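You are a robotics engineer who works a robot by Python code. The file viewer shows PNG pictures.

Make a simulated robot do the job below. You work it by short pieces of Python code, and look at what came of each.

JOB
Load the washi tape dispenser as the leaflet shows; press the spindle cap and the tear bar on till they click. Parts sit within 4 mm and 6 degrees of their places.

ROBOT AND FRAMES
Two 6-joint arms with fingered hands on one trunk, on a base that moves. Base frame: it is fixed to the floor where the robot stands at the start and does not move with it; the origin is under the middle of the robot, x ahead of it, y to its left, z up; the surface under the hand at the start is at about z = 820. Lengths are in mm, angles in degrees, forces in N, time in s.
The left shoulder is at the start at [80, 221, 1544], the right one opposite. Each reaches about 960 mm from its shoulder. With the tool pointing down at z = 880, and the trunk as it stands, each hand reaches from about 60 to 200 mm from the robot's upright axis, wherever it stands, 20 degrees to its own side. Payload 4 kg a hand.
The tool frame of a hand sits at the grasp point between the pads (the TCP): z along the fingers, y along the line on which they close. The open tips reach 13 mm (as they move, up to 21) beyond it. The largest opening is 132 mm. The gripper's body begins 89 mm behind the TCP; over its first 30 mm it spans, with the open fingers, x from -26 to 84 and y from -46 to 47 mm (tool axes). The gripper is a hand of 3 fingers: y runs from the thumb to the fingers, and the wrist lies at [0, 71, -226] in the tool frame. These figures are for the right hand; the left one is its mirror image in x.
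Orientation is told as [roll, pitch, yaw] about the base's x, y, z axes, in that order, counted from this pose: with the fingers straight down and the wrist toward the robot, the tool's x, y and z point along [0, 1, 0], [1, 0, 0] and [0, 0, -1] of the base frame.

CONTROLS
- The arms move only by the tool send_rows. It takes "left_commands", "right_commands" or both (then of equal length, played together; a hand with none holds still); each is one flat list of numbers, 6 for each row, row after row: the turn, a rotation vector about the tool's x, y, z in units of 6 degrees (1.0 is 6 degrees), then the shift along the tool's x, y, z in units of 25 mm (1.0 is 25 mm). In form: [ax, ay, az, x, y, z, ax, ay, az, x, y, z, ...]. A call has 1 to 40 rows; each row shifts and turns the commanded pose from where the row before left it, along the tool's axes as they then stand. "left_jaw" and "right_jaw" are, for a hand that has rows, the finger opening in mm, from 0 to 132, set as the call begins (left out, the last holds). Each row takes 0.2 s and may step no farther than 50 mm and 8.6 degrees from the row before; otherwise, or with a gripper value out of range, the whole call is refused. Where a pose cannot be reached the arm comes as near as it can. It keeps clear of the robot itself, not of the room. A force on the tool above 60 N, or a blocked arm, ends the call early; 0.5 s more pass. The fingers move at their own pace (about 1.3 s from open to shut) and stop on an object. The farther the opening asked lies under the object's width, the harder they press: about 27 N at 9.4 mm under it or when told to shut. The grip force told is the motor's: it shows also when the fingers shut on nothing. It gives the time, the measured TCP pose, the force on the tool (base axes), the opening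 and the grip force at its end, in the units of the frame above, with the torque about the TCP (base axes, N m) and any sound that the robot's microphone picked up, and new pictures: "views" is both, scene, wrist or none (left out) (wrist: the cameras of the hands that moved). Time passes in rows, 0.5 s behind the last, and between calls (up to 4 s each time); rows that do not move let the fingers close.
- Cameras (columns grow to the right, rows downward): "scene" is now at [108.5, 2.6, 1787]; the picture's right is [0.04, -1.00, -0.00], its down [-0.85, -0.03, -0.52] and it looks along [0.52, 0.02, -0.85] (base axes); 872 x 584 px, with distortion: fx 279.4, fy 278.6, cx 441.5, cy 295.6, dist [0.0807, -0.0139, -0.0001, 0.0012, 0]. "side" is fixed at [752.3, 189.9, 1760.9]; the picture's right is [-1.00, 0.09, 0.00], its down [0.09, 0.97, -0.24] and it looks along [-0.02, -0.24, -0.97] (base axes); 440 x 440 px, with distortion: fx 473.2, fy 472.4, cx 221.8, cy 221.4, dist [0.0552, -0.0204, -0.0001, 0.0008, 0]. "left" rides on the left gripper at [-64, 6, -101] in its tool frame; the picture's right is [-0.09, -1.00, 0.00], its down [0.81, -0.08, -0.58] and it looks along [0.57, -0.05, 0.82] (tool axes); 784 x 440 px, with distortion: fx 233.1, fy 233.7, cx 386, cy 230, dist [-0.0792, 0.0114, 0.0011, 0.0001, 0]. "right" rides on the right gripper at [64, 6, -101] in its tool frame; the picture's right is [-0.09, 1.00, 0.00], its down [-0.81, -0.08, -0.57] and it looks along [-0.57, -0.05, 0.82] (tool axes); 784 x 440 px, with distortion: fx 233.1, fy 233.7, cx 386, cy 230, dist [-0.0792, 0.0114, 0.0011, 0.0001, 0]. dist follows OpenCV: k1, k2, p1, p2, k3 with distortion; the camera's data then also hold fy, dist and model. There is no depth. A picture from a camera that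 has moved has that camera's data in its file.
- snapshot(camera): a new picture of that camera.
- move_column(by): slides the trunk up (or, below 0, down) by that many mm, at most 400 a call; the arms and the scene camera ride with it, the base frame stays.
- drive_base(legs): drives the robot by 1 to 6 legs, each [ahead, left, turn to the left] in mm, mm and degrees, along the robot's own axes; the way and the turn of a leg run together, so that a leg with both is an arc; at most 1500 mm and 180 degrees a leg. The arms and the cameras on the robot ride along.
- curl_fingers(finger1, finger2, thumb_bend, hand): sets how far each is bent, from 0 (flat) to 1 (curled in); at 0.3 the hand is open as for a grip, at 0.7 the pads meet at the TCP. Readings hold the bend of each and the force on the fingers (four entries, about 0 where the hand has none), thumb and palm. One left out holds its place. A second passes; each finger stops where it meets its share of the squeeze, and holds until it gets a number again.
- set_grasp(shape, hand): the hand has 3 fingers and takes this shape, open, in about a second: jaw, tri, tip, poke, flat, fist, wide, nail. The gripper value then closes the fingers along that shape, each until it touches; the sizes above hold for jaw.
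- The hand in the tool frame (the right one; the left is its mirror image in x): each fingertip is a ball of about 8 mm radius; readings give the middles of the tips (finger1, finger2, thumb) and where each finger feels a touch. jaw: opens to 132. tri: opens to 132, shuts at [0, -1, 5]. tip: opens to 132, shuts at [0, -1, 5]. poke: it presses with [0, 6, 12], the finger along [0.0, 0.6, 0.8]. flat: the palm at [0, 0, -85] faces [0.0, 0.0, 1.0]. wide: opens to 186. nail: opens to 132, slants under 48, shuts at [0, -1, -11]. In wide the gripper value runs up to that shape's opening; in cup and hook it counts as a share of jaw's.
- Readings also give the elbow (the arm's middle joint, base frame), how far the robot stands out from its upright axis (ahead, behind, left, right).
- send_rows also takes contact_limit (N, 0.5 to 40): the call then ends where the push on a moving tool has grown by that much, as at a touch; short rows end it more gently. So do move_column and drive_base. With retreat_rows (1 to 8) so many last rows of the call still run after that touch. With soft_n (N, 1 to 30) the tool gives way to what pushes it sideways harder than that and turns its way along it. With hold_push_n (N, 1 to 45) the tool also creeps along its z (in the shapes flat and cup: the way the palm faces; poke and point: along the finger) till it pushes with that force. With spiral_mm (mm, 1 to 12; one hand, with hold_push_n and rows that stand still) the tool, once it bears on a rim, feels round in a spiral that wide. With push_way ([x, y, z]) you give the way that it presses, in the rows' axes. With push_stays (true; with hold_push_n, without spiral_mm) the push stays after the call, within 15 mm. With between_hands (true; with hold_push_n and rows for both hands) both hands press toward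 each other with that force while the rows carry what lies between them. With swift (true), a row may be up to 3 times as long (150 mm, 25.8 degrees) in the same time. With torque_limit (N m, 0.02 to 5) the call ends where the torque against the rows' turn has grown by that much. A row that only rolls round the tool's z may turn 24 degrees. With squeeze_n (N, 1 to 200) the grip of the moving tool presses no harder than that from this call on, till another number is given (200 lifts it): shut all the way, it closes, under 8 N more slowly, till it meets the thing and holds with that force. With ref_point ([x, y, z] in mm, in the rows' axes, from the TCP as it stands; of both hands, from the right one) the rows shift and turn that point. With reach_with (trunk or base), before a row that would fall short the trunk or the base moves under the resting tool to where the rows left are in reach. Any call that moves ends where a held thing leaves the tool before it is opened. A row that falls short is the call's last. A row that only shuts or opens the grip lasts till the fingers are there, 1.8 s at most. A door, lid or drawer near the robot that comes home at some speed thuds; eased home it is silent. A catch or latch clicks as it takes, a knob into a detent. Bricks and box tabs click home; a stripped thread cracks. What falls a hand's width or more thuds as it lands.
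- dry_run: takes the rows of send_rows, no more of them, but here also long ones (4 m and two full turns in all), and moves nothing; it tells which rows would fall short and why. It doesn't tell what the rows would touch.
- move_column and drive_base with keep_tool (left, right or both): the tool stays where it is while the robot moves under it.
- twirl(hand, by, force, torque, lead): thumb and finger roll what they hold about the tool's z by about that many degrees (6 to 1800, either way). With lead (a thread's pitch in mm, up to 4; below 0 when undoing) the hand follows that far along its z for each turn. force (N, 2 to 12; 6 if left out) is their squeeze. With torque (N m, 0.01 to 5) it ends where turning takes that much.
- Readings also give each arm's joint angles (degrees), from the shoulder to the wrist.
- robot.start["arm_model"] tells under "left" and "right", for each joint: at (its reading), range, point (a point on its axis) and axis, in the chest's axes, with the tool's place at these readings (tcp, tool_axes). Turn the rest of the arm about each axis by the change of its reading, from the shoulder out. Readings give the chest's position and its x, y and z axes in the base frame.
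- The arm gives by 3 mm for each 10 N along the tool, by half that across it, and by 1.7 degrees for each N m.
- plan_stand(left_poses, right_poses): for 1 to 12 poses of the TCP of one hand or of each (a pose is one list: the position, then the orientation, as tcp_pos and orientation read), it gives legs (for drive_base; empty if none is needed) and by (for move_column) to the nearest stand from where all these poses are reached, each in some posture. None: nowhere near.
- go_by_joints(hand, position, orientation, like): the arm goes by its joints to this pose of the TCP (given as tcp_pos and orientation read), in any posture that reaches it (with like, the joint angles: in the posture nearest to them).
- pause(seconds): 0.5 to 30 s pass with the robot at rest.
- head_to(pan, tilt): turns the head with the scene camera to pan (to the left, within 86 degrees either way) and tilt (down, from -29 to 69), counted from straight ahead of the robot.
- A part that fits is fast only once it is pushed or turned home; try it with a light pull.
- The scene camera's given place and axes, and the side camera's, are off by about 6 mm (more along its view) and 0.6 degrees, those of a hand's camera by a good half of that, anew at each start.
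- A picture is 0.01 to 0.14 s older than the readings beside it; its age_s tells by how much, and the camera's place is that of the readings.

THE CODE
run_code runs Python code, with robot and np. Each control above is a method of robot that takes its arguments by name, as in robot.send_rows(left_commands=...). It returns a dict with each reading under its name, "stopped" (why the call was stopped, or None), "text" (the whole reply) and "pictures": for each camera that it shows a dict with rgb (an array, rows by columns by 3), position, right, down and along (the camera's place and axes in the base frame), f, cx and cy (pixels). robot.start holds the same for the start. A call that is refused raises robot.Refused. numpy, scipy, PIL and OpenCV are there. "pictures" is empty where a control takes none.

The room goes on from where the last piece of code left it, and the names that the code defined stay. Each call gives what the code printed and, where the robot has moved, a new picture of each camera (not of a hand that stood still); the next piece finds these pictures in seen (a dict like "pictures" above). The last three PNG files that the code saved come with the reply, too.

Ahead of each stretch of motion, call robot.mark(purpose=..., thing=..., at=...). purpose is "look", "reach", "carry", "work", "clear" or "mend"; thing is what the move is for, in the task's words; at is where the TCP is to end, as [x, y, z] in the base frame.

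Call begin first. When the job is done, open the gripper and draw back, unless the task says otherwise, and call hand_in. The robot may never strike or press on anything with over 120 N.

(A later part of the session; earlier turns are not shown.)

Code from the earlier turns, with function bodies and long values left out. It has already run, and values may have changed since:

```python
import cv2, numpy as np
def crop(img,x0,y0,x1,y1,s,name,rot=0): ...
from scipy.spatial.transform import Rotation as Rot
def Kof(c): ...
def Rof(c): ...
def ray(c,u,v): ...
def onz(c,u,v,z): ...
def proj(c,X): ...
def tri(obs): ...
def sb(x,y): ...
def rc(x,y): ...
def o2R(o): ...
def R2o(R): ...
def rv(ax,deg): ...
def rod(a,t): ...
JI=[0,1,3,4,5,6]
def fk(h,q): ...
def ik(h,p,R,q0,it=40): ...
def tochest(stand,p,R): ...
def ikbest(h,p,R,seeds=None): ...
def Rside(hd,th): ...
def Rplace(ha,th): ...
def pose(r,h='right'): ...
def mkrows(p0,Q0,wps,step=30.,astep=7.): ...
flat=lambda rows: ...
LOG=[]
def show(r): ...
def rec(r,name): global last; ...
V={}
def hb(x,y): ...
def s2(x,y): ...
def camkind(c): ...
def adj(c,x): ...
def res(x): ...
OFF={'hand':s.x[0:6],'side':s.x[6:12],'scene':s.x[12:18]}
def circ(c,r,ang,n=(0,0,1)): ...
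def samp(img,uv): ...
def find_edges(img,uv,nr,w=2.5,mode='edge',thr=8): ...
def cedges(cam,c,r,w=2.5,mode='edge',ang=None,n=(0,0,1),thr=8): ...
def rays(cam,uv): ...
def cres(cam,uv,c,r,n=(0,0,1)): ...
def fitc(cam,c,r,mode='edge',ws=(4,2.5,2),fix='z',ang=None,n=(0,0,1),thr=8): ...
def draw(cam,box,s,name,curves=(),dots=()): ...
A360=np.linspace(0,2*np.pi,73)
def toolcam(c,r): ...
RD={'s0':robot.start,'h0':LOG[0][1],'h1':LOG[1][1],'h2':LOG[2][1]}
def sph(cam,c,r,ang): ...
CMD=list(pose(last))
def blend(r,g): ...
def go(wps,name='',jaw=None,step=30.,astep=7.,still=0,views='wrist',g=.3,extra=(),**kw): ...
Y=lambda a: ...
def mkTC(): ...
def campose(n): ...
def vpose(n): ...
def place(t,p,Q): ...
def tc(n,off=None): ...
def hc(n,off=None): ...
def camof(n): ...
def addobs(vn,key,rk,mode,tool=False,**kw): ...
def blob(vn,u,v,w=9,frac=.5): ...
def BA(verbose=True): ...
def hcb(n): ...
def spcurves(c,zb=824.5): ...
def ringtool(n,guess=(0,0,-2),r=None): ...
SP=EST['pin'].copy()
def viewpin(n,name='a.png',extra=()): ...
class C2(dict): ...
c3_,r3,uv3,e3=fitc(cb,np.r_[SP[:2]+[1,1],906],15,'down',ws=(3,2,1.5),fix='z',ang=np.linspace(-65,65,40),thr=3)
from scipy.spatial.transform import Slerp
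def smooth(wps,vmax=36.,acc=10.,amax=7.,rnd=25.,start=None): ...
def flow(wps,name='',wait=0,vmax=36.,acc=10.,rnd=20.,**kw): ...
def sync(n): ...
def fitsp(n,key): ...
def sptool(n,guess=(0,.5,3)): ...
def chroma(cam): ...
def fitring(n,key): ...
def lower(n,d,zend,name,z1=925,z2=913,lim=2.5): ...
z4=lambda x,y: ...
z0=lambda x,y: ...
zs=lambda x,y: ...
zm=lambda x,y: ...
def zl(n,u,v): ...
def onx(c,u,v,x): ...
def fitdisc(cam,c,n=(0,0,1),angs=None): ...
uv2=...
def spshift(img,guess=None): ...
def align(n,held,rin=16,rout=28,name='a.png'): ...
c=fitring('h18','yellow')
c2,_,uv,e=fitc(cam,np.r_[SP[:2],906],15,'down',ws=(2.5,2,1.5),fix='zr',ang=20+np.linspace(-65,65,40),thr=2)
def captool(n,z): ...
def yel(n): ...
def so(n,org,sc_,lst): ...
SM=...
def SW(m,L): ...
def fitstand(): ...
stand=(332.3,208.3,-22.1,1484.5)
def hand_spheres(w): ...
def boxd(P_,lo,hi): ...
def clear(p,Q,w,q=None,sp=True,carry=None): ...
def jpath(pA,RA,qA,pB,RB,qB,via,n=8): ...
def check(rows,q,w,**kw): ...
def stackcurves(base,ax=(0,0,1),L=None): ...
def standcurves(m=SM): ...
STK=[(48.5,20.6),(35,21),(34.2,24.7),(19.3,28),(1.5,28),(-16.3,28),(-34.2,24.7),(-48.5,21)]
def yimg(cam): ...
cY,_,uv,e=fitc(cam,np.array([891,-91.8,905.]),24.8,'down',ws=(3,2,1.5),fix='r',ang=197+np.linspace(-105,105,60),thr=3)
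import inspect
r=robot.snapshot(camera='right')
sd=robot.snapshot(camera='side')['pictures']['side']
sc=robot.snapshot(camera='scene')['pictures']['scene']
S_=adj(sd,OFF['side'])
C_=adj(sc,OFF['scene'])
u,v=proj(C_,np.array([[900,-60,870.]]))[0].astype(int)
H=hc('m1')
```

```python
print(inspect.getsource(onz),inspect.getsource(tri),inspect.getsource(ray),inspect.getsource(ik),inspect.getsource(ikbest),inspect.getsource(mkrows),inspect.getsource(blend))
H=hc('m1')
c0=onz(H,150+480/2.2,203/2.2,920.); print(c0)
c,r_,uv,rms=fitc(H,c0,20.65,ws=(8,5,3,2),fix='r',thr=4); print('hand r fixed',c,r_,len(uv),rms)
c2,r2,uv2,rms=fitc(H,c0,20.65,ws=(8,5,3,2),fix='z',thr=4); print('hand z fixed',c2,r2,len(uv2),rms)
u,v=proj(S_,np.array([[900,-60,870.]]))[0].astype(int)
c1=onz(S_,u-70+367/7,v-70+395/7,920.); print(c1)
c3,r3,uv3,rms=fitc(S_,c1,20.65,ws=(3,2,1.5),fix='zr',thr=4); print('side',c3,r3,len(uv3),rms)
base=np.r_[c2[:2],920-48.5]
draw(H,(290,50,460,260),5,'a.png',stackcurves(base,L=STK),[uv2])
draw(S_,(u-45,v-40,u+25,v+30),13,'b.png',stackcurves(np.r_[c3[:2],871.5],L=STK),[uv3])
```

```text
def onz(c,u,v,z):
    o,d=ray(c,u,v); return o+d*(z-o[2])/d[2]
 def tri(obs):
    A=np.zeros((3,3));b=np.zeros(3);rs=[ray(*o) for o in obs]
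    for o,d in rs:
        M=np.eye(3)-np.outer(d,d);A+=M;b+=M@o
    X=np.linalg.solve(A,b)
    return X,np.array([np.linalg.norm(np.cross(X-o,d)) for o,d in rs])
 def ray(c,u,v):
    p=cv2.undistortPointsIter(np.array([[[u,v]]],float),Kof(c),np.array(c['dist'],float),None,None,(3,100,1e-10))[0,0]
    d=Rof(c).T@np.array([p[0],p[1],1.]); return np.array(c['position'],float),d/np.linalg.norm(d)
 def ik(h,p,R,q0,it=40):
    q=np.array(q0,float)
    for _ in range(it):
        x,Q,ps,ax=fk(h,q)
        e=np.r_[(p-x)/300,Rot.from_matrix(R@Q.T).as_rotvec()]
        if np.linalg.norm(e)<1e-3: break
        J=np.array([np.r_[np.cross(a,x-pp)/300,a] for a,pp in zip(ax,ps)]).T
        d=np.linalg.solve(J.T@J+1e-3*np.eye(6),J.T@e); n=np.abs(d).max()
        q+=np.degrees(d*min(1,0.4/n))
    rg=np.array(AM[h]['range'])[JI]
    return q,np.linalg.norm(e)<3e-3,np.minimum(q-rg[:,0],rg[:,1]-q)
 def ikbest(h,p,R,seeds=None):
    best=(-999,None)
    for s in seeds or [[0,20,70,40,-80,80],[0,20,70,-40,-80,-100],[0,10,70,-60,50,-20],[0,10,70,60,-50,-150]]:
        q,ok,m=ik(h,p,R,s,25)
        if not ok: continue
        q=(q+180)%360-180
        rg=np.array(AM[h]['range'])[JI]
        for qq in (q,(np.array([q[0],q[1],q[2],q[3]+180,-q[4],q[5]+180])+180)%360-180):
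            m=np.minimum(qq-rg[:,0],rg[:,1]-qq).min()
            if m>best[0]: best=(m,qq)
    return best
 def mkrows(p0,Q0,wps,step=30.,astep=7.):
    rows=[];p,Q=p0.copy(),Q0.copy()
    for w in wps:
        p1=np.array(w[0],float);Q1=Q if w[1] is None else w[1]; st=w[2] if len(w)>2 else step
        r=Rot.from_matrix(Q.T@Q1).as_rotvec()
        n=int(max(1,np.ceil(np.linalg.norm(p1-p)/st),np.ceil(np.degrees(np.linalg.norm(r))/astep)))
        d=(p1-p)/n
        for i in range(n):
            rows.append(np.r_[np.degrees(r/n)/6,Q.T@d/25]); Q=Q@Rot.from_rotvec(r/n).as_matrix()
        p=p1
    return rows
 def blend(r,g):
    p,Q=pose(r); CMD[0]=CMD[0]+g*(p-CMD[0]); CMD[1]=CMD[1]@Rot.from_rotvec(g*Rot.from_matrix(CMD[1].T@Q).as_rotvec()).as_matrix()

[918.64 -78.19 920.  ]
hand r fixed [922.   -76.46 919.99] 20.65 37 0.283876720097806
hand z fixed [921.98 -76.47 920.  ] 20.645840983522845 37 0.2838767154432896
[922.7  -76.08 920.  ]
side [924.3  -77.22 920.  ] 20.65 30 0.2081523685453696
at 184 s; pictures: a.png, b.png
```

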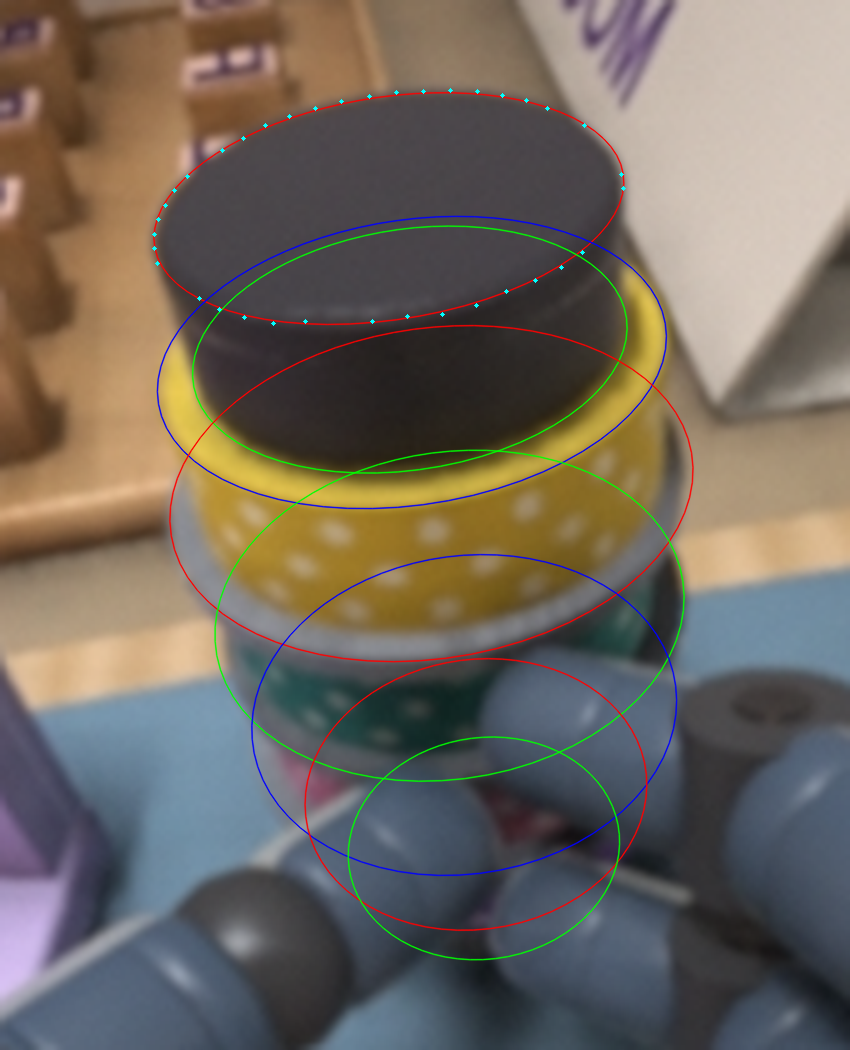

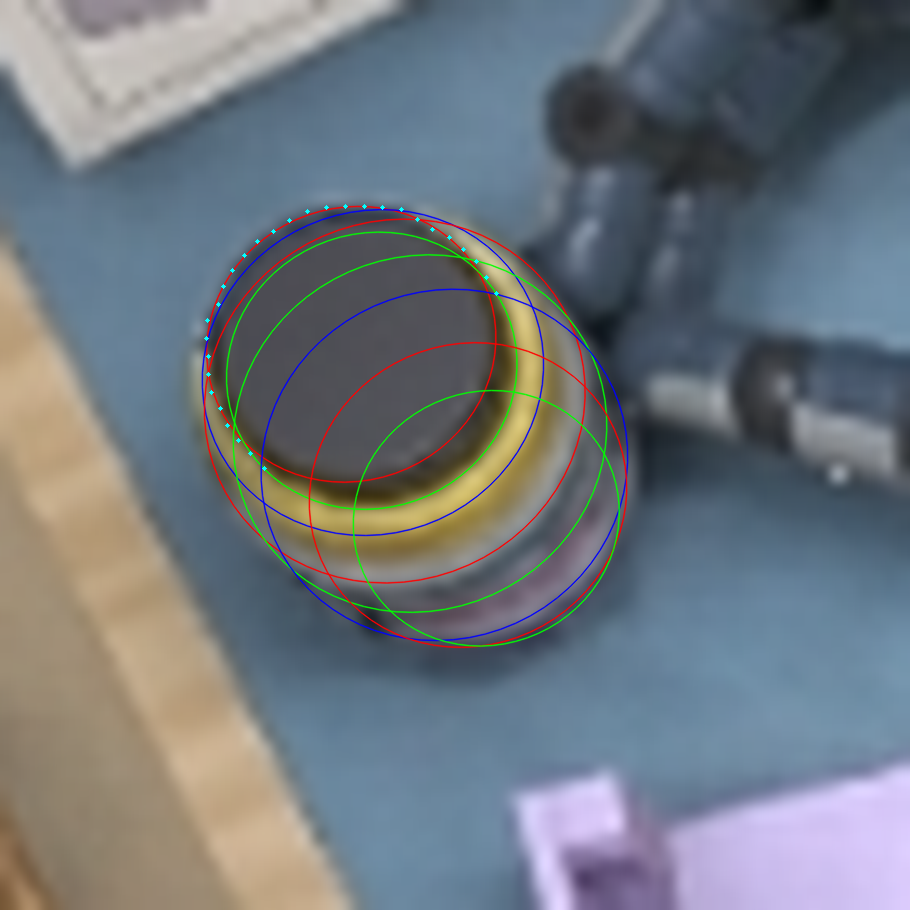

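```python
SP0=SP.copy(); SP=np.array([922.0,-76.5,920.])
for n,r in LOG:
    if 'right_fingertips' in r:
        print(n,r['time'],r['right_shape'],'w',r['right_width'],'gf',r['right_gripper_force'],r['right_fingertips'],r.get('right_finger forces'),r.get('right_touch'),r['right_bend'])
for n in ['s1','s2','g11']:
    print(n,RD[n]['right_tcp_pos'],RD[n]['right_orientation'])
H2=hc('s2'); c,r_,uv,rms=fitc(H2,[891.7,-92,920],20.65,ws=(8,5,3,2),fix='r',thr=4); print(c,rms,len(uv))
p,Q=vpose('s2'); print(p,Q.T@(np.r_[c[:2],870.7]-p))
crop(V['s2']['rgb'],200,0,600,440,2.2,'a.png'); crop(V['g11']['rgb'],200,0,600,440,2.2,'b.png')
```

```text
0.0 [[12.4, 31.8, -9.7], [-13.2, 32.0, -9.2], [0.1, -32.1, -12.2]] [0.0, 0.1, 0.1, 0.0, 0.0, 0.0] None [0.59, 0.59, 0.48]
n3 85.5 nail w 15.3 gf 3.1 [[11.7, 15.7, -10.9], [-12.5, 15.2, -11.1], [0.3, -14.6, -13.2]] [0.1, 0.0, 0.0, 0.1, 0.1, 0.0] None [0.71, 0.71, 0.52]
n4 88.7 nail w 12.9 gf 0.0 [[12.7, 14.3, -11.5], [-11.9, 13.7, -9.9], [0.1, -15.5, -12.2]] [0.0, 0.0, 0.0, 0.0, 0.8, 0.1] [None, None, [-1.7, -12.8, -0.3]] [0.71, 0.71, 0.53]
n5 89.5 nail w 13.2 gf 0.1 [[12.7, 14.3, -11.5], [-11.9, 13.7, -9.9], [0.1, -15.5, -12.2]] [0.1, 0.1, 0.0, 0.0, 3.4, 0.1] [None, None, [-1.1, -12.7, -2.0]] [0.71, 0.71, 0.52]
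n6 91.7 nail w 2.0 gf 5.1 [[11.3, 10.1, -9.8], [-12.2, 8.9, -9.4], [-0.6, -9.9, -11.9]] [3.2, 3.2, 0.0, 0.0, 7.6, 0.0] [[6.7, 4.2, -3.1], [-7.1, 4.8, -2.9], [-1.6, -6.8, -3.3]] [0.73, 0.74, 0.57]
n7 93.2 nail w 1.1 gf 5.2 [[12.4, 9.2, -9.8], [-12.2, 8.9, -9.4], [-0.6, -9.9, -11.9]] [2.5, 2.7, 0.0, 0.1, 5.9, 0.0] [[7.1, 4.0, -2.3], [-6.7, 3.4, -2.3], [-0.7, -7.3, -1.6]] [0.74, 0.74, 0.57]
n8 95.3 nail w 1.0 gf 4.9 [[12.4, 9.2, -9.8], [-12.2, 8.9, -9.4], [-0.6, -9.9, -11.9]] [2.6, 2.8, 0.0, 0.0, 5.8, 0.1] [[6.8, 4.2, -1.9], [-7.5, 3.7, -2.0], [0.0, -8.4, -1.6]] [0.74, 0.74, 0.57]
n9 96.8 nail w 1.0 gf 4.8 [[12.4, 9.2, -9.8], [-12.2, 8.9, -9.4], [-0.6, -9.9, -11.9]] [2.7, 2.6, 0.0, 0.1, 5.8, 0.1] [[7.6, 4.5, -2.4], [-6.5, 3.7, -2.2], [-0.2, -8.2, -2.3]] [0.74, 0.74, 0.57]
r5 98.9 nail w 8.1 gf 0.1 [[11.9, 11.5, -9.3], [-12.4, 11.8, -11.1], [0.4, -12.5, -12.1]] [0.0, 0.1, 0.0, 0.0, 0.0, 0.1] None [0.72, 0.73, 0.55]
n10 100.6 nail w 8.2 gf 0.1 [[11.9, 11.5, -9.3], [-12.4, 11.8, -11.1], [0.4, -12.5, -12.1]] [0.0, 0.0, 0.0, 0.0, 0.0, 0.0] None [0.72, 0.73, 0.55]
jaw 101.5 jaw w 129.1 gf 0.0 [[12.0, 72.2, 6.2], [-12.1, 70.8, 6.0], [-0.3, -73.0, 5.2]] [0.0, 0.0, 0.0, 0.0, 0.1, 0.0] None [0.31, 0.32, 0.31]
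h12 103.1 jaw w 58.6 gf 0.1 [[12.2, 37.7, 4.9], [-12.1, 36.9, 5.3], [0.0, -38.4, 3.9]] [0.1, 0.0, 0.0, 0.1, 0.0, 0.1] None [0.52, 0.53, 0.52]
h13 104.4 jaw w 59.6 gf 0.1 [[12.1, 37.8, 5.5], [-11.3, 38.7, 4.5], [0.0, -38.4, 3.9]] [0.0, 0.0, 0.0, 0.1, 0.1, 0.0] None [0.52, 0.52, 0.52]
g6 106.2 jaw w 48.7 gf 10.0 [[12.4, 31.9, 5.1], [-11.9, 32.2, 4.9], [0.2, -33.5, 3.7]] [4.8, 5.0, 0.0, 0.2, 9.6, 0.0] [[8.9, 26.6, 5.2], [-9.4, 26.7, 4.1], [-0.1, -26.2, 4.5]] [0.55, 0.55, 0.55]
a5 109.0 jaw w 48.7 gf 9.9 [[12.4, 31.9, 5.1], [-11.9, 32.2, 4.9], [0.2, -33.5, 3.7]] [5.0, 5.1, 0.1, 0.0, 9.6, 0.0] [[9.0, 26.9, 5.1], [-9.2, 27.3, 5.1], [-0.4, -25.7, 4.0]] [0.55, 0.55, 0.55]
d5 112.6 jaw w 48.7 gf 10.0 [[12.4, 31.9, 5.1], [-11.9, 32.2, 4.9], [0.2, -33.5, 3.7]] [4.8, 5.3, 0.0, 0.0, 9.6, 0.0] [[8.9, 27.1, 4.6], [-9.3, 26.9, 4.7], [-0.3, -26.0, 3.6]] [0.55, 0.55, 0.55]
r6 114.9 jaw w 60.2 gf 0.0 [[12.6, 37.2, 5.3], [-12.3, 38.0, 5.1], [-0.1, -39.5, 4.1]] [0.0, 0.0, 0.0, 0.0, 0.1, 0.0] None [0.52, 0.52, 0.52]
h14 117.1 jaw w 60.2 gf 0.0 [[12.6, 37.2, 5.3], [-12.3, 38.0, 5.1], [-0.1, -39.5, 4.1]] [0.0, 0.0, 0.0, 0.1, 0.0, 0.0] None [0.52, 0.52, 0.52]
h15 118.1 jaw w 60.2 gf 0.1 [[12.6, 37.2, 5.3], [-12.3, 38.0, 5.1], [-0.1, -39.5, 4.1]] [0.1, 0.0, 0.0, 0.0, 0.0, 0.1] None [0.52, 0.52, 0.52]
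g7 119.7 jaw w 43.7 gf 12.1 [[11.6, 29.5, 5.4], [-11.5, 29.7, 5.4], [0.0, -29.0, 3.9]] [5.5, 6.3, 0.1, 0.0, 11.7, 0.0] [[8.2, 24.4, 4.4], [-10.7, 25.1, 4.9], [-1.1, -23.2, 4.2]] [0.57, 0.56, 0.57]
a6 122.7 jaw w 43.4 gf 11.9 [[11.6, 29.5, 5.4], [-11.5, 29.7, 5.4], [-0.1, -29.6, 4.3]] [5.2, 6.4, 0.0, 0.0, 11.4, 0.0] [[7.8, 24.1, 5.3], [-11.7, 24.0, 5.0], [-1.3, -23.4, 4.2]] [0.57, 0.56, 0.57]
d6 126.1 jaw w 43.4 gf 12.3 [[11.6, 29.5, 5.4], [-11.5, 29.7, 5.4], [-0.1, -29.6, 4.3]] [5.3, 6.4, 0.0, 0.0, 11.3, 0.0] [[8.2, 24.5, 5.4], [-11.2, 24.5, 5.0], [-0.3, -22.6, 3.8]] [0.57, 0.56, 0.57]
r7 128.3 jaw w 59.9 gf 0.0 [[11.7, 37.6, 4.8], [-11.5, 38.1, 6.4], [0.0, -38.5, 3.7]] [0.1, 0.0, 0.0, 0.0, 0.1, 0.1] None [0.52, 0.52, 0.52]
h16 131.2 jaw w 59.9 gf 0.1 [[11.7, 37.6, 4.8], [-11.5, 38.1, 6.4], [0.0, -38.5, 3.7]] [0.0, 0.1, 0.0, 0.2, 0.1, 0.0] None [0.52, 0.52, 0.52]
h17 132.2 jaw w 59.9 gf 0.0 [[11.7, 37.6, 4.8], [-11.5, 38.1, 6.4], [0.0, -38.5, 3.7]] [0.0, 0.1, 0.0, 0.0, 0.1, 0.1] None [0.52, 0.52, 0.52]
g8 133.7 jaw w 48.7 gf 10.5 [[11.9, 31.9, 5.4], [-12.7, 32.6, 4.3], [-0.3, -32.8, 3.8]] [4.7, 5.3, 0.0, 0.1, 9.5, 0.0] [[8.7, 27.2, 4.8], [-8.3, 26.6, 4.8], [0.4, -26.6, 4.1]] [0.55, 0.55, 0.55]
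a7 137.3 jaw w 49.1 gf 10.2 [[11.9, 31.9, 5.4], [-12.7, 32.6, 4.3], [-0.3, -32.8, 3.8]] [4.6, 5.2, 0.0, 0.1, 8.9, 0.0] [[9.3, 27.1, 5.6], [-9.3, 26.5, 5.3], [0.2, -27.0, 5.2]] [0.56, 0.55, 0.55]
d7 140.3 jaw w 49.0 gf 9.6 [[11.9, 31.9, 5.4], [-12.7, 32.6, 4.3], [-0.3, -32.8, 3.8]] [5.0, 5.1, 0.1, 0.0, 10.0, 0.1] [[9.5, 27.2, 5.2], [-9.6, 26.9, 4.7], [0.2, -26.8, 3.8]] [0.55, 0.55, 0.55]
r8 142.2 jaw w 59.6 gf 0.0 [[11.4, 36.5, 5.3], [-11.9, 36.8, 4.8], [0.3, -38.8, 3.5]] [0.1, 0.0, 0.0, 0.1, 0.0, 0.0] None [0.52, 0.52, 0.51]
h18 144.2 jaw w 55.8 gf 0.0 [[12.9, 35.8, 5.1], [-11.5, 36.4, 5.5], [-0.8, -36.8, 5.4]] [0.1, 0.0, 0.1, 0.0, 0.0, 0.0] None [0.53, 0.53, 0.53]
h19 145.2 jaw w 55.8 gf 0.0 [[12.9, 35.8, 5.1], [-11.5, 36.4, 5.5], [-0.8, -36.8, 5.4]] [0.0, 0.1, 0.1, 0.1, 0.0, 0.0] None [0.53, 0.53, 0.53]
g9 146.5 jaw w 43.3 gf 12.3 [[11.8, 28.7, 4.9], [-11.9, 29.9, 5.0], [-0.1, -30.6, 4.6]] [4.3, 5.9, 0.0, 0.0, 10.3, 0.1] [[7.5, 24.3, 5.1], [-9.8, 25.7, 4.8], [-1.2, -23.2, 4.0]] [0.57, 0.56, 0.57]
a8 148.9 jaw w 43.1 gf 11.6 [[11.8, 28.7, 4.9], [-11.6, 31.1, 4.5], [-0.1, -30.6, 4.6]] [4.8, 5.9, 0.0, 0.1, 10.4, 0.0] [[8.1, 23.9, 4.8], [-10.3, 25.0, 4.7], [-1.2, -23.3, 4.0]] [0.57, 0.56, 0.57]
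d8 151.5 jaw w 43.1 gf 12.4 [[11.8, 28.7, 4.9], [-11.6, 31.1, 4.5], [-0.1, -30.6, 4.6]] [4.8, 5.9, 0.0, 0.0, 10.4, 0.1] [[7.4, 23.8, 4.8], [-9.5, 24.0, 5.7], [-0.7, -23.1, 3.8]] [0.57, 0.56, 0.57]
r9 153.6 jaw w 57.3 gf 0.0 [[11.9, 35.4, 4.3], [-12.5, 37.5, 4.8], [-1.0, -38.0, 3.6]] [0.0, 0.0, 0.0, 0.0, 0.0, 0.1] None [0.53, 0.53, 0.52]
h20 156.1 jaw w 49.8 gf 0.0 [[12.1, 32.5, 5.9], [-12.0, 33.0, 4.1], [0.2, -33.5, 3.9]] [0.0, 0.0, 0.1, 0.0, 0.0, 0.0] None [0.55, 0.55, 0.55]
h21 157.1 jaw w 49.8 gf 0.0 [[12.1, 32.5, 5.9], [-12.0, 33.0, 4.1], [0.2, -33.5, 3.9]] [0.1, 0.0, 0.0, 0.0, 0.0, 0.0] None [0.55, 0.55, 0.55]
g10 158.9 jaw w 34.8 gf 25.1 [[12.3, 23.4, 5.2], [-12.1, 25.9, 5.5], [0.0, -23.8, 2.5]] [11.7, 13.4, 0.1, 0.0, 23.8, 0.1] [[8.8, 19.6, 6.3], [-8.4, 20.8, 4.7], [-0.8, -18.8, 3.0]] [0.6, 0.59, 0.59]
a9 161.9 jaw w 34.7 gf 25.4 [[12.3, 23.4, 5.2], [-12.1, 25.9, 5.5], [0.0, -23.8, 2.5]] [11.8, 13.4, 0.0, 0.1, 23.7, 0.0] [[9.4, 19.8, 6.4], [-9.0, 21.4, 5.0], [-0.5, -19.3, 3.2]] [0.6, 0.59, 0.59]
d9 164.9 jaw w 34.5 gf 24.8 [[12.3, 23.4, 5.2], [-12.1, 25.9, 5.5], [0.3, -25.9, 3.1]] [12.0, 13.8, 0.0, 0.1, 23.5, 0.0] [[9.1, 19.9, 5.8], [-9.1, 21.2, 5.0], [-1.6, -19.6, 2.6]] [0.6, 0.59, 0.59]
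p1 166.4 jaw w 35.3 gf 24.9 [[12.3, 23.4, 5.2], [-11.9, 25.1, 5.0], [0.3, -25.9, 3.1]] [16.0, 14.9, 0.0, 0.0, 27.7, 0.0] [[8.9, 19.0, 5.0], [-9.2, 20.8, 4.0], [-0.4, -19.3, 2.4]] [0.61, 0.6, 0.59]
rel 167.1 jaw w 35.0 gf 25.0 [[11.5, 22.5, 4.9], [-11.9, 25.1, 5.0], [0.3, -25.9, 3.1]] [13.4, 15.2, 0.0, 0.0, 25.0, 0.0] [[9.1, 19.0, 6.2], [-8.7, 20.9, 5.3], [-0.8, -19.6, 2.7]] [0.61, 0.6, 0.59]
r10 169.4 jaw w 71.2 gf 0.0 [[11.8, 44.4, 4.6], [-12.1, 43.3, 5.6], [-0.3, -44.8, 4.1]] [0.0, 0.0, 0.0, 0.1, 0.0, 0.0] None [0.48, 0.48, 0.48]
s1 175.5 jaw w 71.2 gf 0.1 [[11.8, 44.4, 4.6], [-12.1, 43.3, 5.6], [-0.3, -44.8, 4.1]] [0.0, 0.1, 0.0, 0.0, 0.0, 0.0] None [0.48, 0.48, 0.48]
s2 177.2 jaw w 67.7 gf 0.0 [[12.5, 42.3, 6.5], [-12.4, 42.0, 4.4], [-0.3, -42.6, 4.2]] [0.0, 0.0, 0.0, 0.0, 0.0, 0.0] None [0.49, 0.5, 0.49]
g11 179.9 jaw w 25.6 gf 4.7 [[12.1, 20.9, 4.3], [-12.1, 19.3, 4.0], [0.2, -17.3, 2.9]] [0.4, 0.0, 0.0, 0.1, 0.4, 0.1] [[15.7, 18.5, 13.2], None, [3.1, -19.0, 13.5]] [0.63, 0.64, 0.63]
s1 [823.1, -112.5, 899.6] [67.8, -0.4, -73.0]
s2 [889.9, -91.7, 872.4] [68.2, 0.2, -72.9]
g11 [886.8, -90.7, 872.4] [68.1, 0.2, -73.0]
[890.42 -92.04 919.72] 0.30694270980615823 38
[890.18 -91.68 872.46] [-1.58  0.42  0.77]
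at 184 s; pictures: a.png, b.png
```

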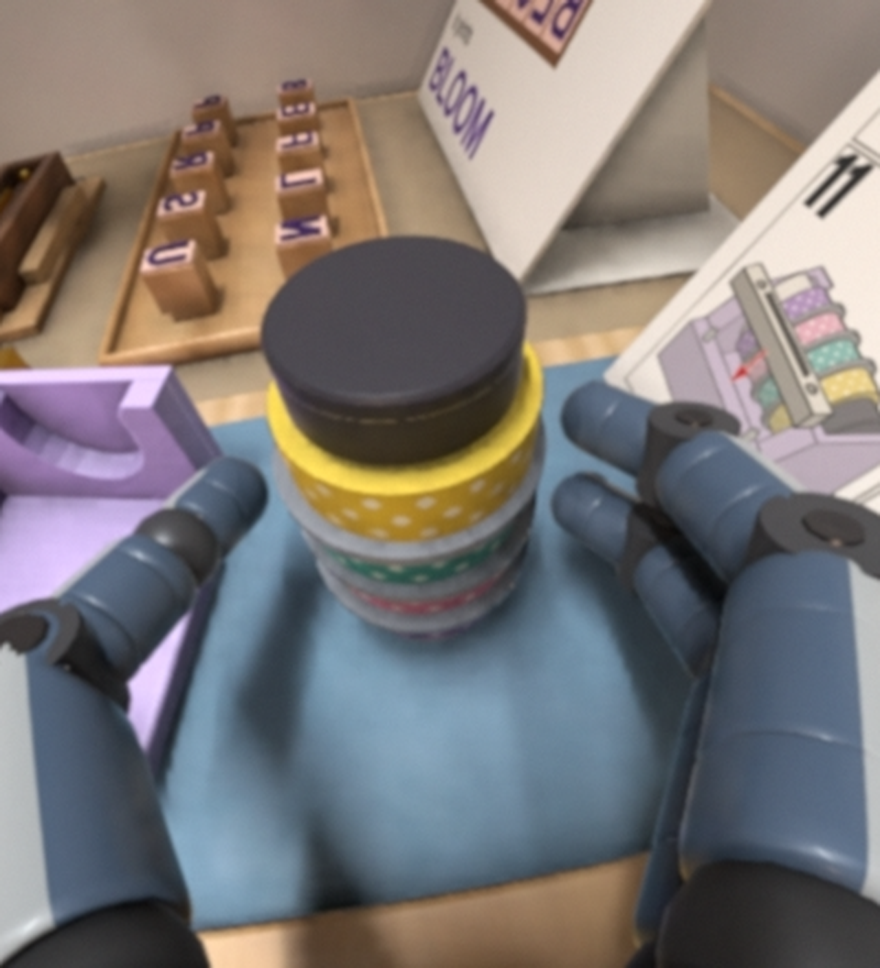

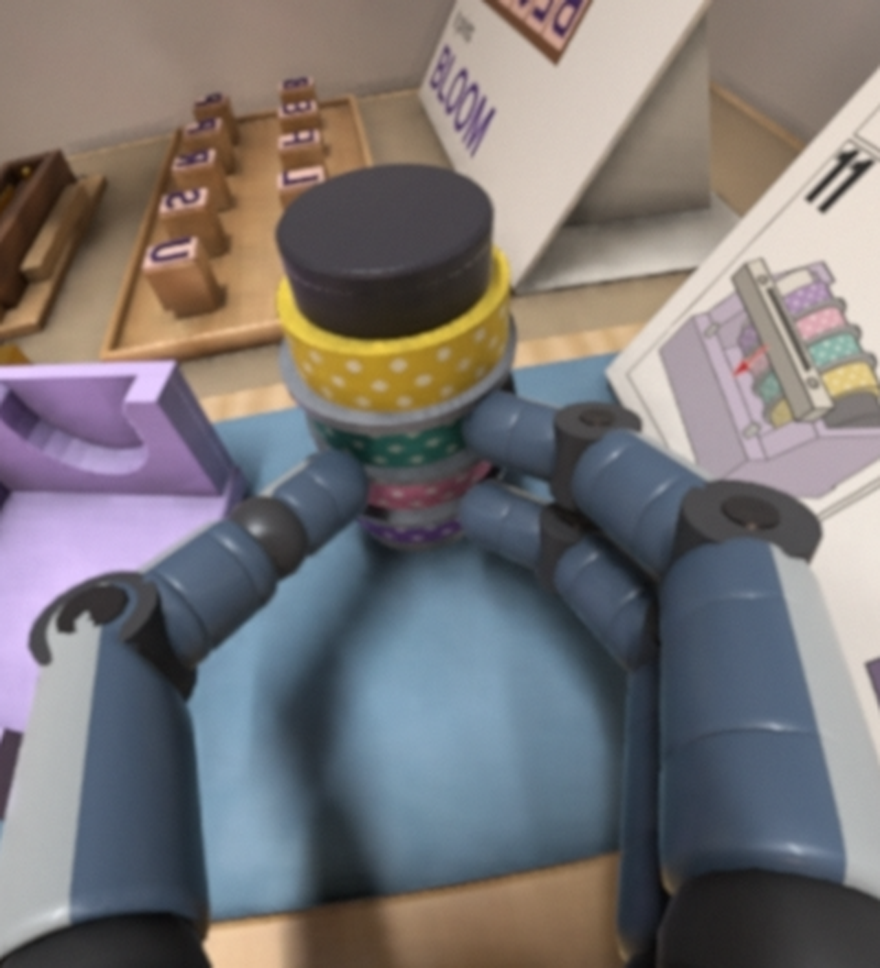

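```python
def ballc(cam,c,r=8.):
    c=np.array(c,float);v=c-cam['position'];D=np.linalg.norm(v);n=v/D
    return circ(c-n*r*r/D,r*np.sqrt(1-(r/D)**2),A360,n)
for nm,f,tips in [('s2','a.png',[(12,42.2,5.2),(-12,42.2,5.0),(0,-42.8,4.0)]),('m1','b.png',[(12,8,5),(-12,8,5),(0,-9,4)])]:
    T=tc(nm); draw(T,(270,130,530,290),4,f,[ballc(T,t) for t in tips])
TH=np.array([0,-30.5,4.0]);F1=np.array([12,30.,5.2]);PC=(TH+F1)/2
u=(F1-TH)/np.linalg.norm(F1-TH);zv=np.array([0,0,1.])-u*u[2];zv/=np.linalg.norm(zv)
MV=np.array([np.cross(u,zv),u,zv]).T   # pinch frame in the tool frame
print(MV,PC)
SPc=np.array([923.,-76.5,871.3])
q=np.array(RD['g11']['right_joint angles'])[JI]
for hd in (17,20,23):
  for th in (22,):
    RG=Rside(hd,th)@MV.T; G=SPc+[0,0,9.4]-RG@PC
    qq,ok,m=ik('right',*tochest(stand,G,RG),q)
    print(hd,th,G,R2o(RG),ok,qq,m.min(),clear(G,RG,70))
CRc=SW(SM,[0,0,868.6]);print(CRc)
for th in (22,):
    RP2=Rplace(189.6,th)@MV.T; a=np.array([np.cos(np.radians(189.6)),np.sin(np.radians(189.6)),0])
    P2=np.ravel(CRc)+a*9.4-RP2@PC
    qq,ok,m=ik('right',*tochest(stand,P2,RP2),[-26,11,89,-40,-76,-83])
    print(P2,R2o(RP2),ok,qq,m,clear(P2,RP2,46,sp=False),clear(P2,RP2,58,sp=False))
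```

```text
[[ 0.98  0.19 -0.  ]
 [-0.19  0.98 -0.02]
 [ 0.    0.02  1.  ]] [ 6.   -0.25  4.6 ]
17 22 [916.52 -77.42 876.91] [ 67.65   9.98 -78.28] True [  1.39  19.04  42.71  85.97 -75.77  -4.27] 39.2255739295358 {'leaf': np.float64(40.57690490899978), 'table': np.float64(3.1095614852844164), 'stand': np.float64(6.800623503083036), 'spindle': np.float64(4.058356795169281)}
20 22 [916.57 -77.76 876.91] [ 67.65   9.98 -75.28] True [  2.2   21.67  38.54  84.54 -78.97  -6.12] 36.03431239225989 {'leaf': np.float64(30.110503098023784), 'table': np.float64(3.1095614852844164), 'stand': np.float64(7.475794137068641), 'spindle': np.float64(4.110475600884094)}
23 22 [916.65 -78.1  876.91] [ 67.65   9.98 -72.28] True [  2.9   24.98  32.97  83.08 -81.9   -8.75] 30.968671581782274 {'leaf': np.float64(19.765836117644483), 'table': np.float64(3.1095614852844164), 'stand': np.float64(8.15054149597075), 'spindle': np.float64(4.162264802269149)}
[[850.66   6.52 868.6 ]]
[845.3    4.59 875.07] [-21.43  -5.2   89.58] True [-32.8   10.33  80.39 -38.63 -81.28 -67.4 ] [ 74.2   76.33  66.61 125.37  33.72 104.6 ] {'leaf': np.float64(152.06867870938063), 'table': np.float64(14.482254754822748), 'stand': np.float64(9.409918559788165)} {'leaf': np.float64(147.00357638186125), 'table': np.float64(13.938815161696311), 'stand': np.float64(3.987111928238299)}
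at 184 s; pictures: a.png, b.png
```

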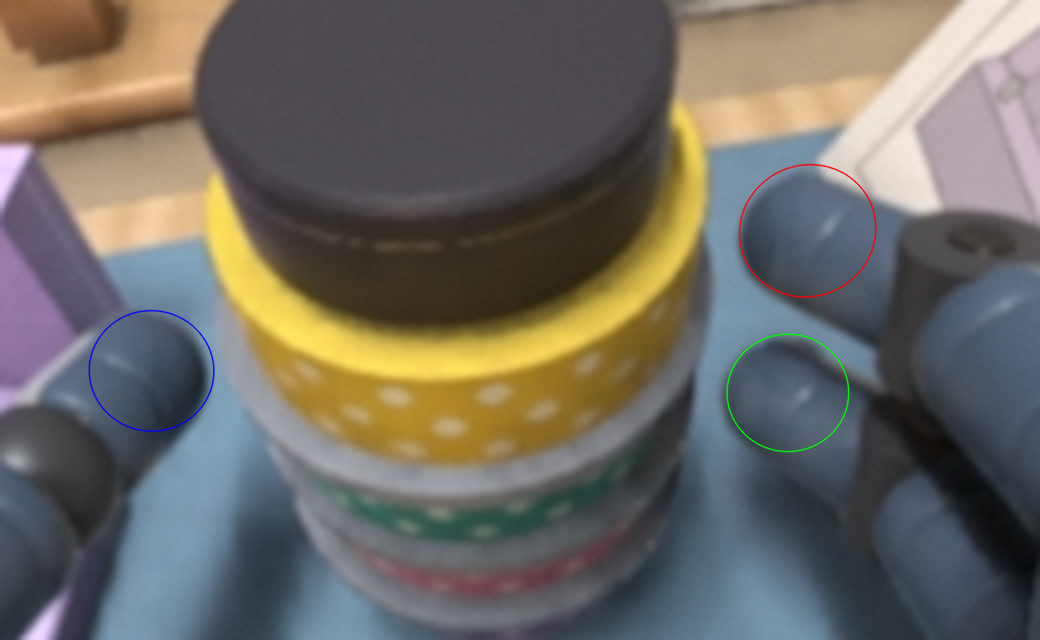

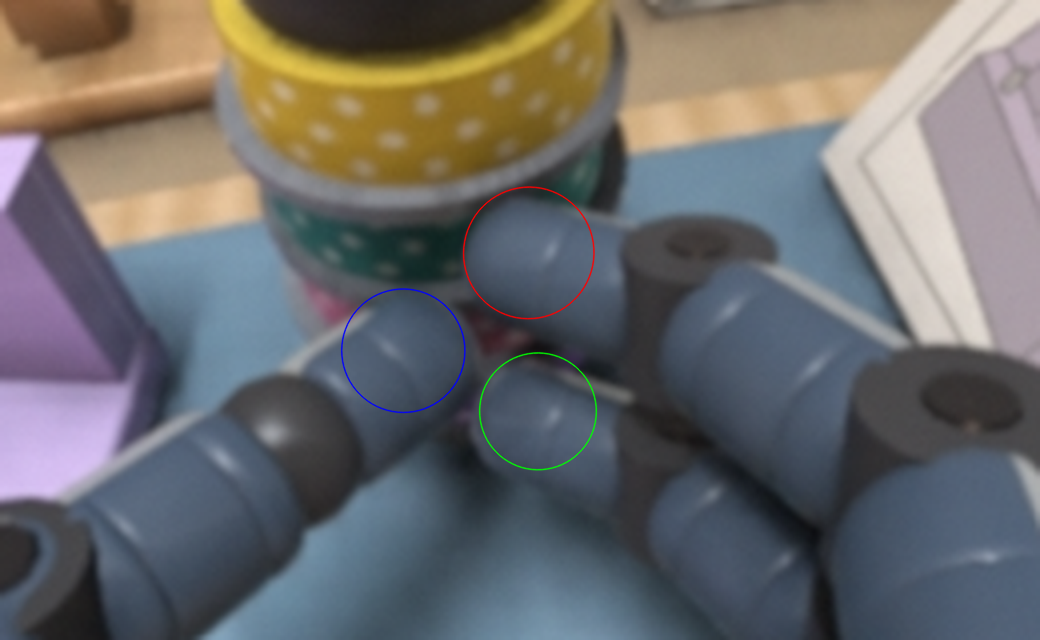

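```python
hd=17;d=np.array([np.cos(np.radians(hd)),np.sin(np.radians(hd)),0])
RG=Rside(hd,22)@MV.T; G=np.array([923.2,-76.4,880.8])-RG@PC
print(CMD[0],R2o(CMD[1]),G)
robot.mark(purpose='mend',thing='loaded spindle',at=G.tolist())
p0,Q0=CMD[0].copy(),CMD[1].copy()
sl=Slerp([0,1],Rot.from_matrix([Q0,RG]))
A=G-d*33.5
wps=[(p0-d*1.0,sl(.1).as_matrix()),(p0+(A-p0)*.5-d*1.,sl(.45).as_matrix()),(A,sl(.8).as_matrix()),(G-d*27,RG),(G-d*16,RG),(G-d*6,RG),(G-d*1.5,RG),(G,RG)]
r=go(wps,'s4',jaw=72,squeeze_n=12)
print(r['right_fingertips'],r['right_finger forces'])
H=hc('s4'); c,r_,uv,rms=fitc(H,[922,-76.5,920],20.65,ws=(8,5,3,2),fix='r',thr=4); print(c,rms,len(uv))
p,Q=vpose('s4'); print('pinch centre',p+Q@PC,'u',Q@u)
draw(H,(270,80,530,310),4,'a.png',stackcurves(c-[0,0,48.5],L=STK),[uv])
```

```text
[886.8 -90.7 872.4] [ 68.1   0.2 -73. ] [916.72 -77.32 877.01]
t 186.0 stop None | pos [917.7, -78.0, 875.5] ori [67.5, 9.9, -78.2] F [-0.2, 0.4, 0.4] T [0.0, 0.0, 0.01] w 71.5 gf 0.0
  tips [[12.0, 43.9, 5.6], [-12.1, 44.0, 4.7], [-0.1, -44.6, 4.1]] ff [0.0, 0.1, 0.0, 0.1, 0.1, 0.1] q [0.9, 17.9, 0.0, 45.1, 85.8, -75.4, -3.2] chest [337.0, 202.0, 1484.6]
  + right joints allow a turn about the tool's z of : [100.0, -180.0]
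  err [ 0.98 -0.68 -1.51] [-0.1   0.13  0.1 ]
[[12.0, 43.9, 5.6], [-12.1, 44.0, 4.7], [-0.1, -44.6, 4.1]] [0.0, 0.1, 0.0, 0.1, 0.1, 0.1]
[922.34 -76.91 919.47] 0.28040552974757377 38
pinch centre [924.   -77.22 879.83] u [ 0.29 -0.96  0.  ]
at 186 s; pictures: scene, right, side, a.png
```

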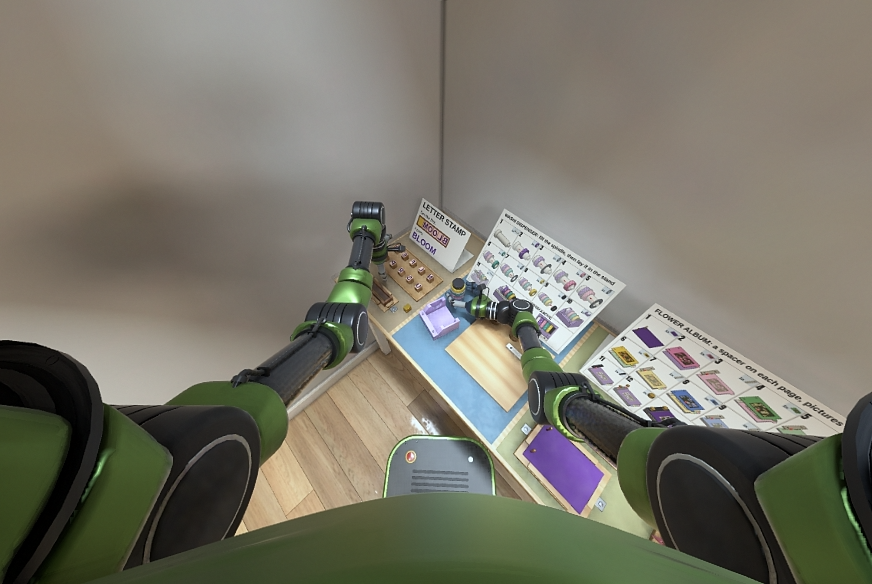

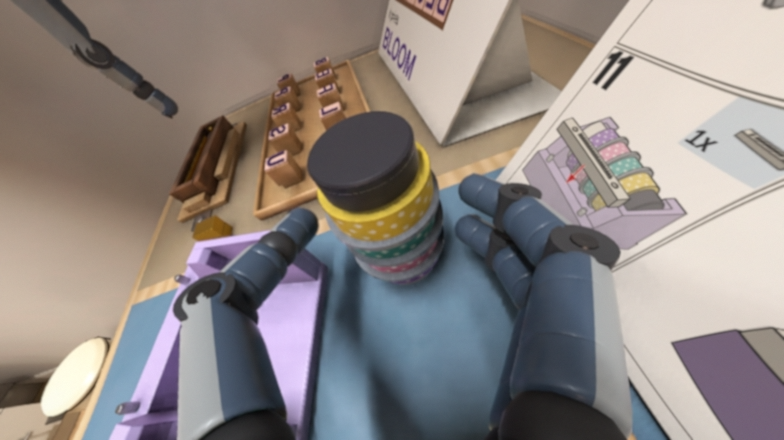

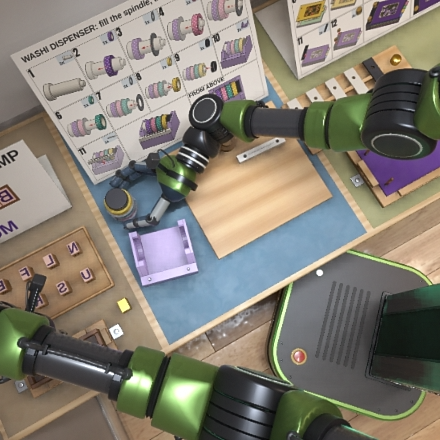

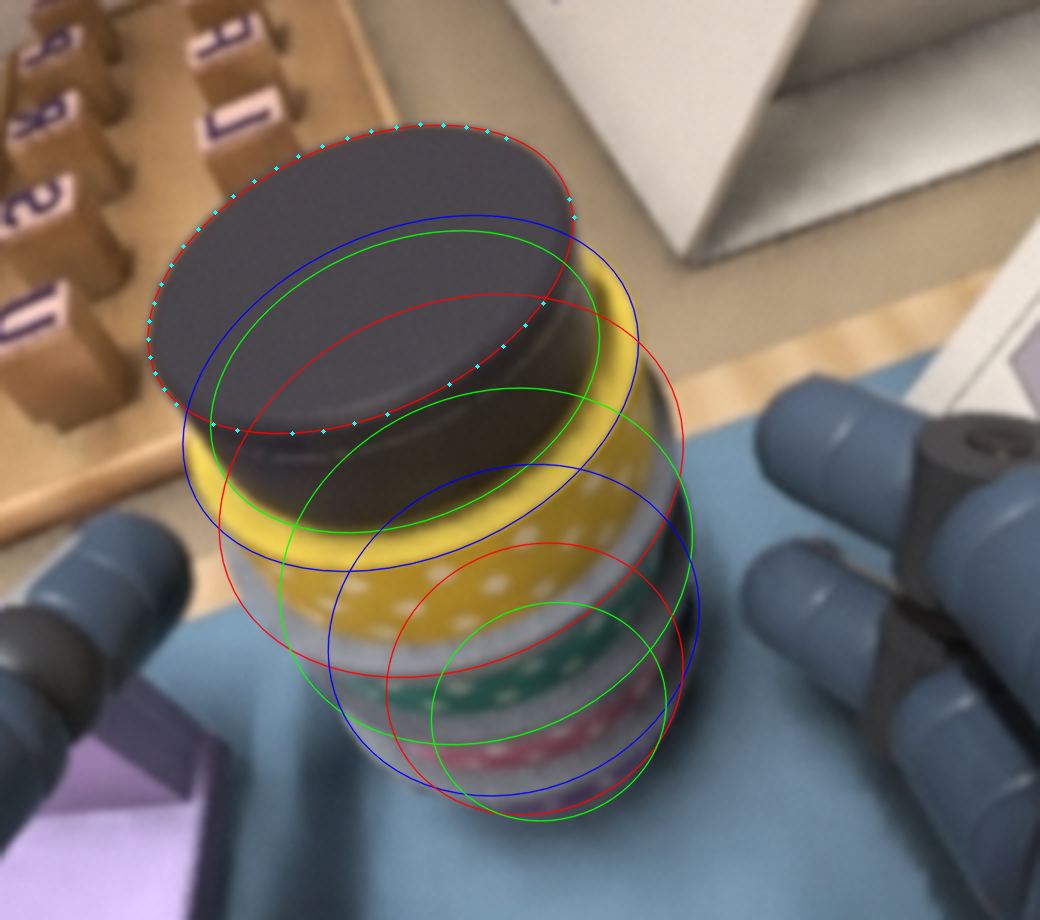

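```python
robot.mark(purpose='mend',thing='loaded spindle',at=G.tolist())
r=rec(robot.curl_fingers(finger1=0.60,thumb_bend=0.60,hand='right'),'g12')
print(r['right_fingertips'],r['right_finger forces'],r.get('right_touch'),r['right_bend'])
V['g12']=robot.snapshot(camera='right')['pictures']['right'];RD['g12']=r
H=hc('g12'); c,r_,uv,rms=fitc(H,[922,-76.5,920],20.65,ws=(8,5,3,2),fix='r',thr=4); print(c,rms,len(uv))
p,Q=vpose('g12'); print('pinch centre',p+Q@PC,'u',Q@u)
draw(H,(270,80,530,310),4,'a.png',stackcurves(c-[0,0,48.5],L=STK),[uv])
```

```text
t 187.4 stop None | pos [917.5, -77.8, 875.9] ori [67.6, 9.8, -78.2] F [-0.4, 0.0, 2.3] T [-0.02, -0.01, -0.03] w 46.8 gf 6.2
  tips [[12.6, 35.2, 5.8], [-12.1, 44.0, 4.7], [0.6, -23.2, 4.1]] ff [6.1, 0.0, 0.0, 0.0, 6.3, 0.0] q [0.9, 17.9, 0.0, 45.2, 85.8, -75.4, -3.2] chest [336.7, 202.3, 1484.7]
  + left_mean force : [0.01, 0.16, 0.02]
  + right_mean force : [-0.28, 0.35, 0.44]
  + right_touch : [[10.9, 31.4, 7.4], None, [2.9, -18.7, 5.3]]
[[12.6, 35.2, 5.8], [-12.1, 44.0, 4.7], [0.6, -23.2, 4.1]] [6.1, 0.0, 0.0, 0.0, 6.3, 0.0] [[10.9, 31.4, 7.4], None, [2.9, -18.7, 5.3]] [0.53, 0.48, 0.61]
[915.5  -81.99 926.24] 0.26632538483010354 10
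pinch centre [923.83 -76.97 880.31] u [ 0.29 -0.96  0.  ]
at 187 s; pictures: scene, right, side, a.png
```

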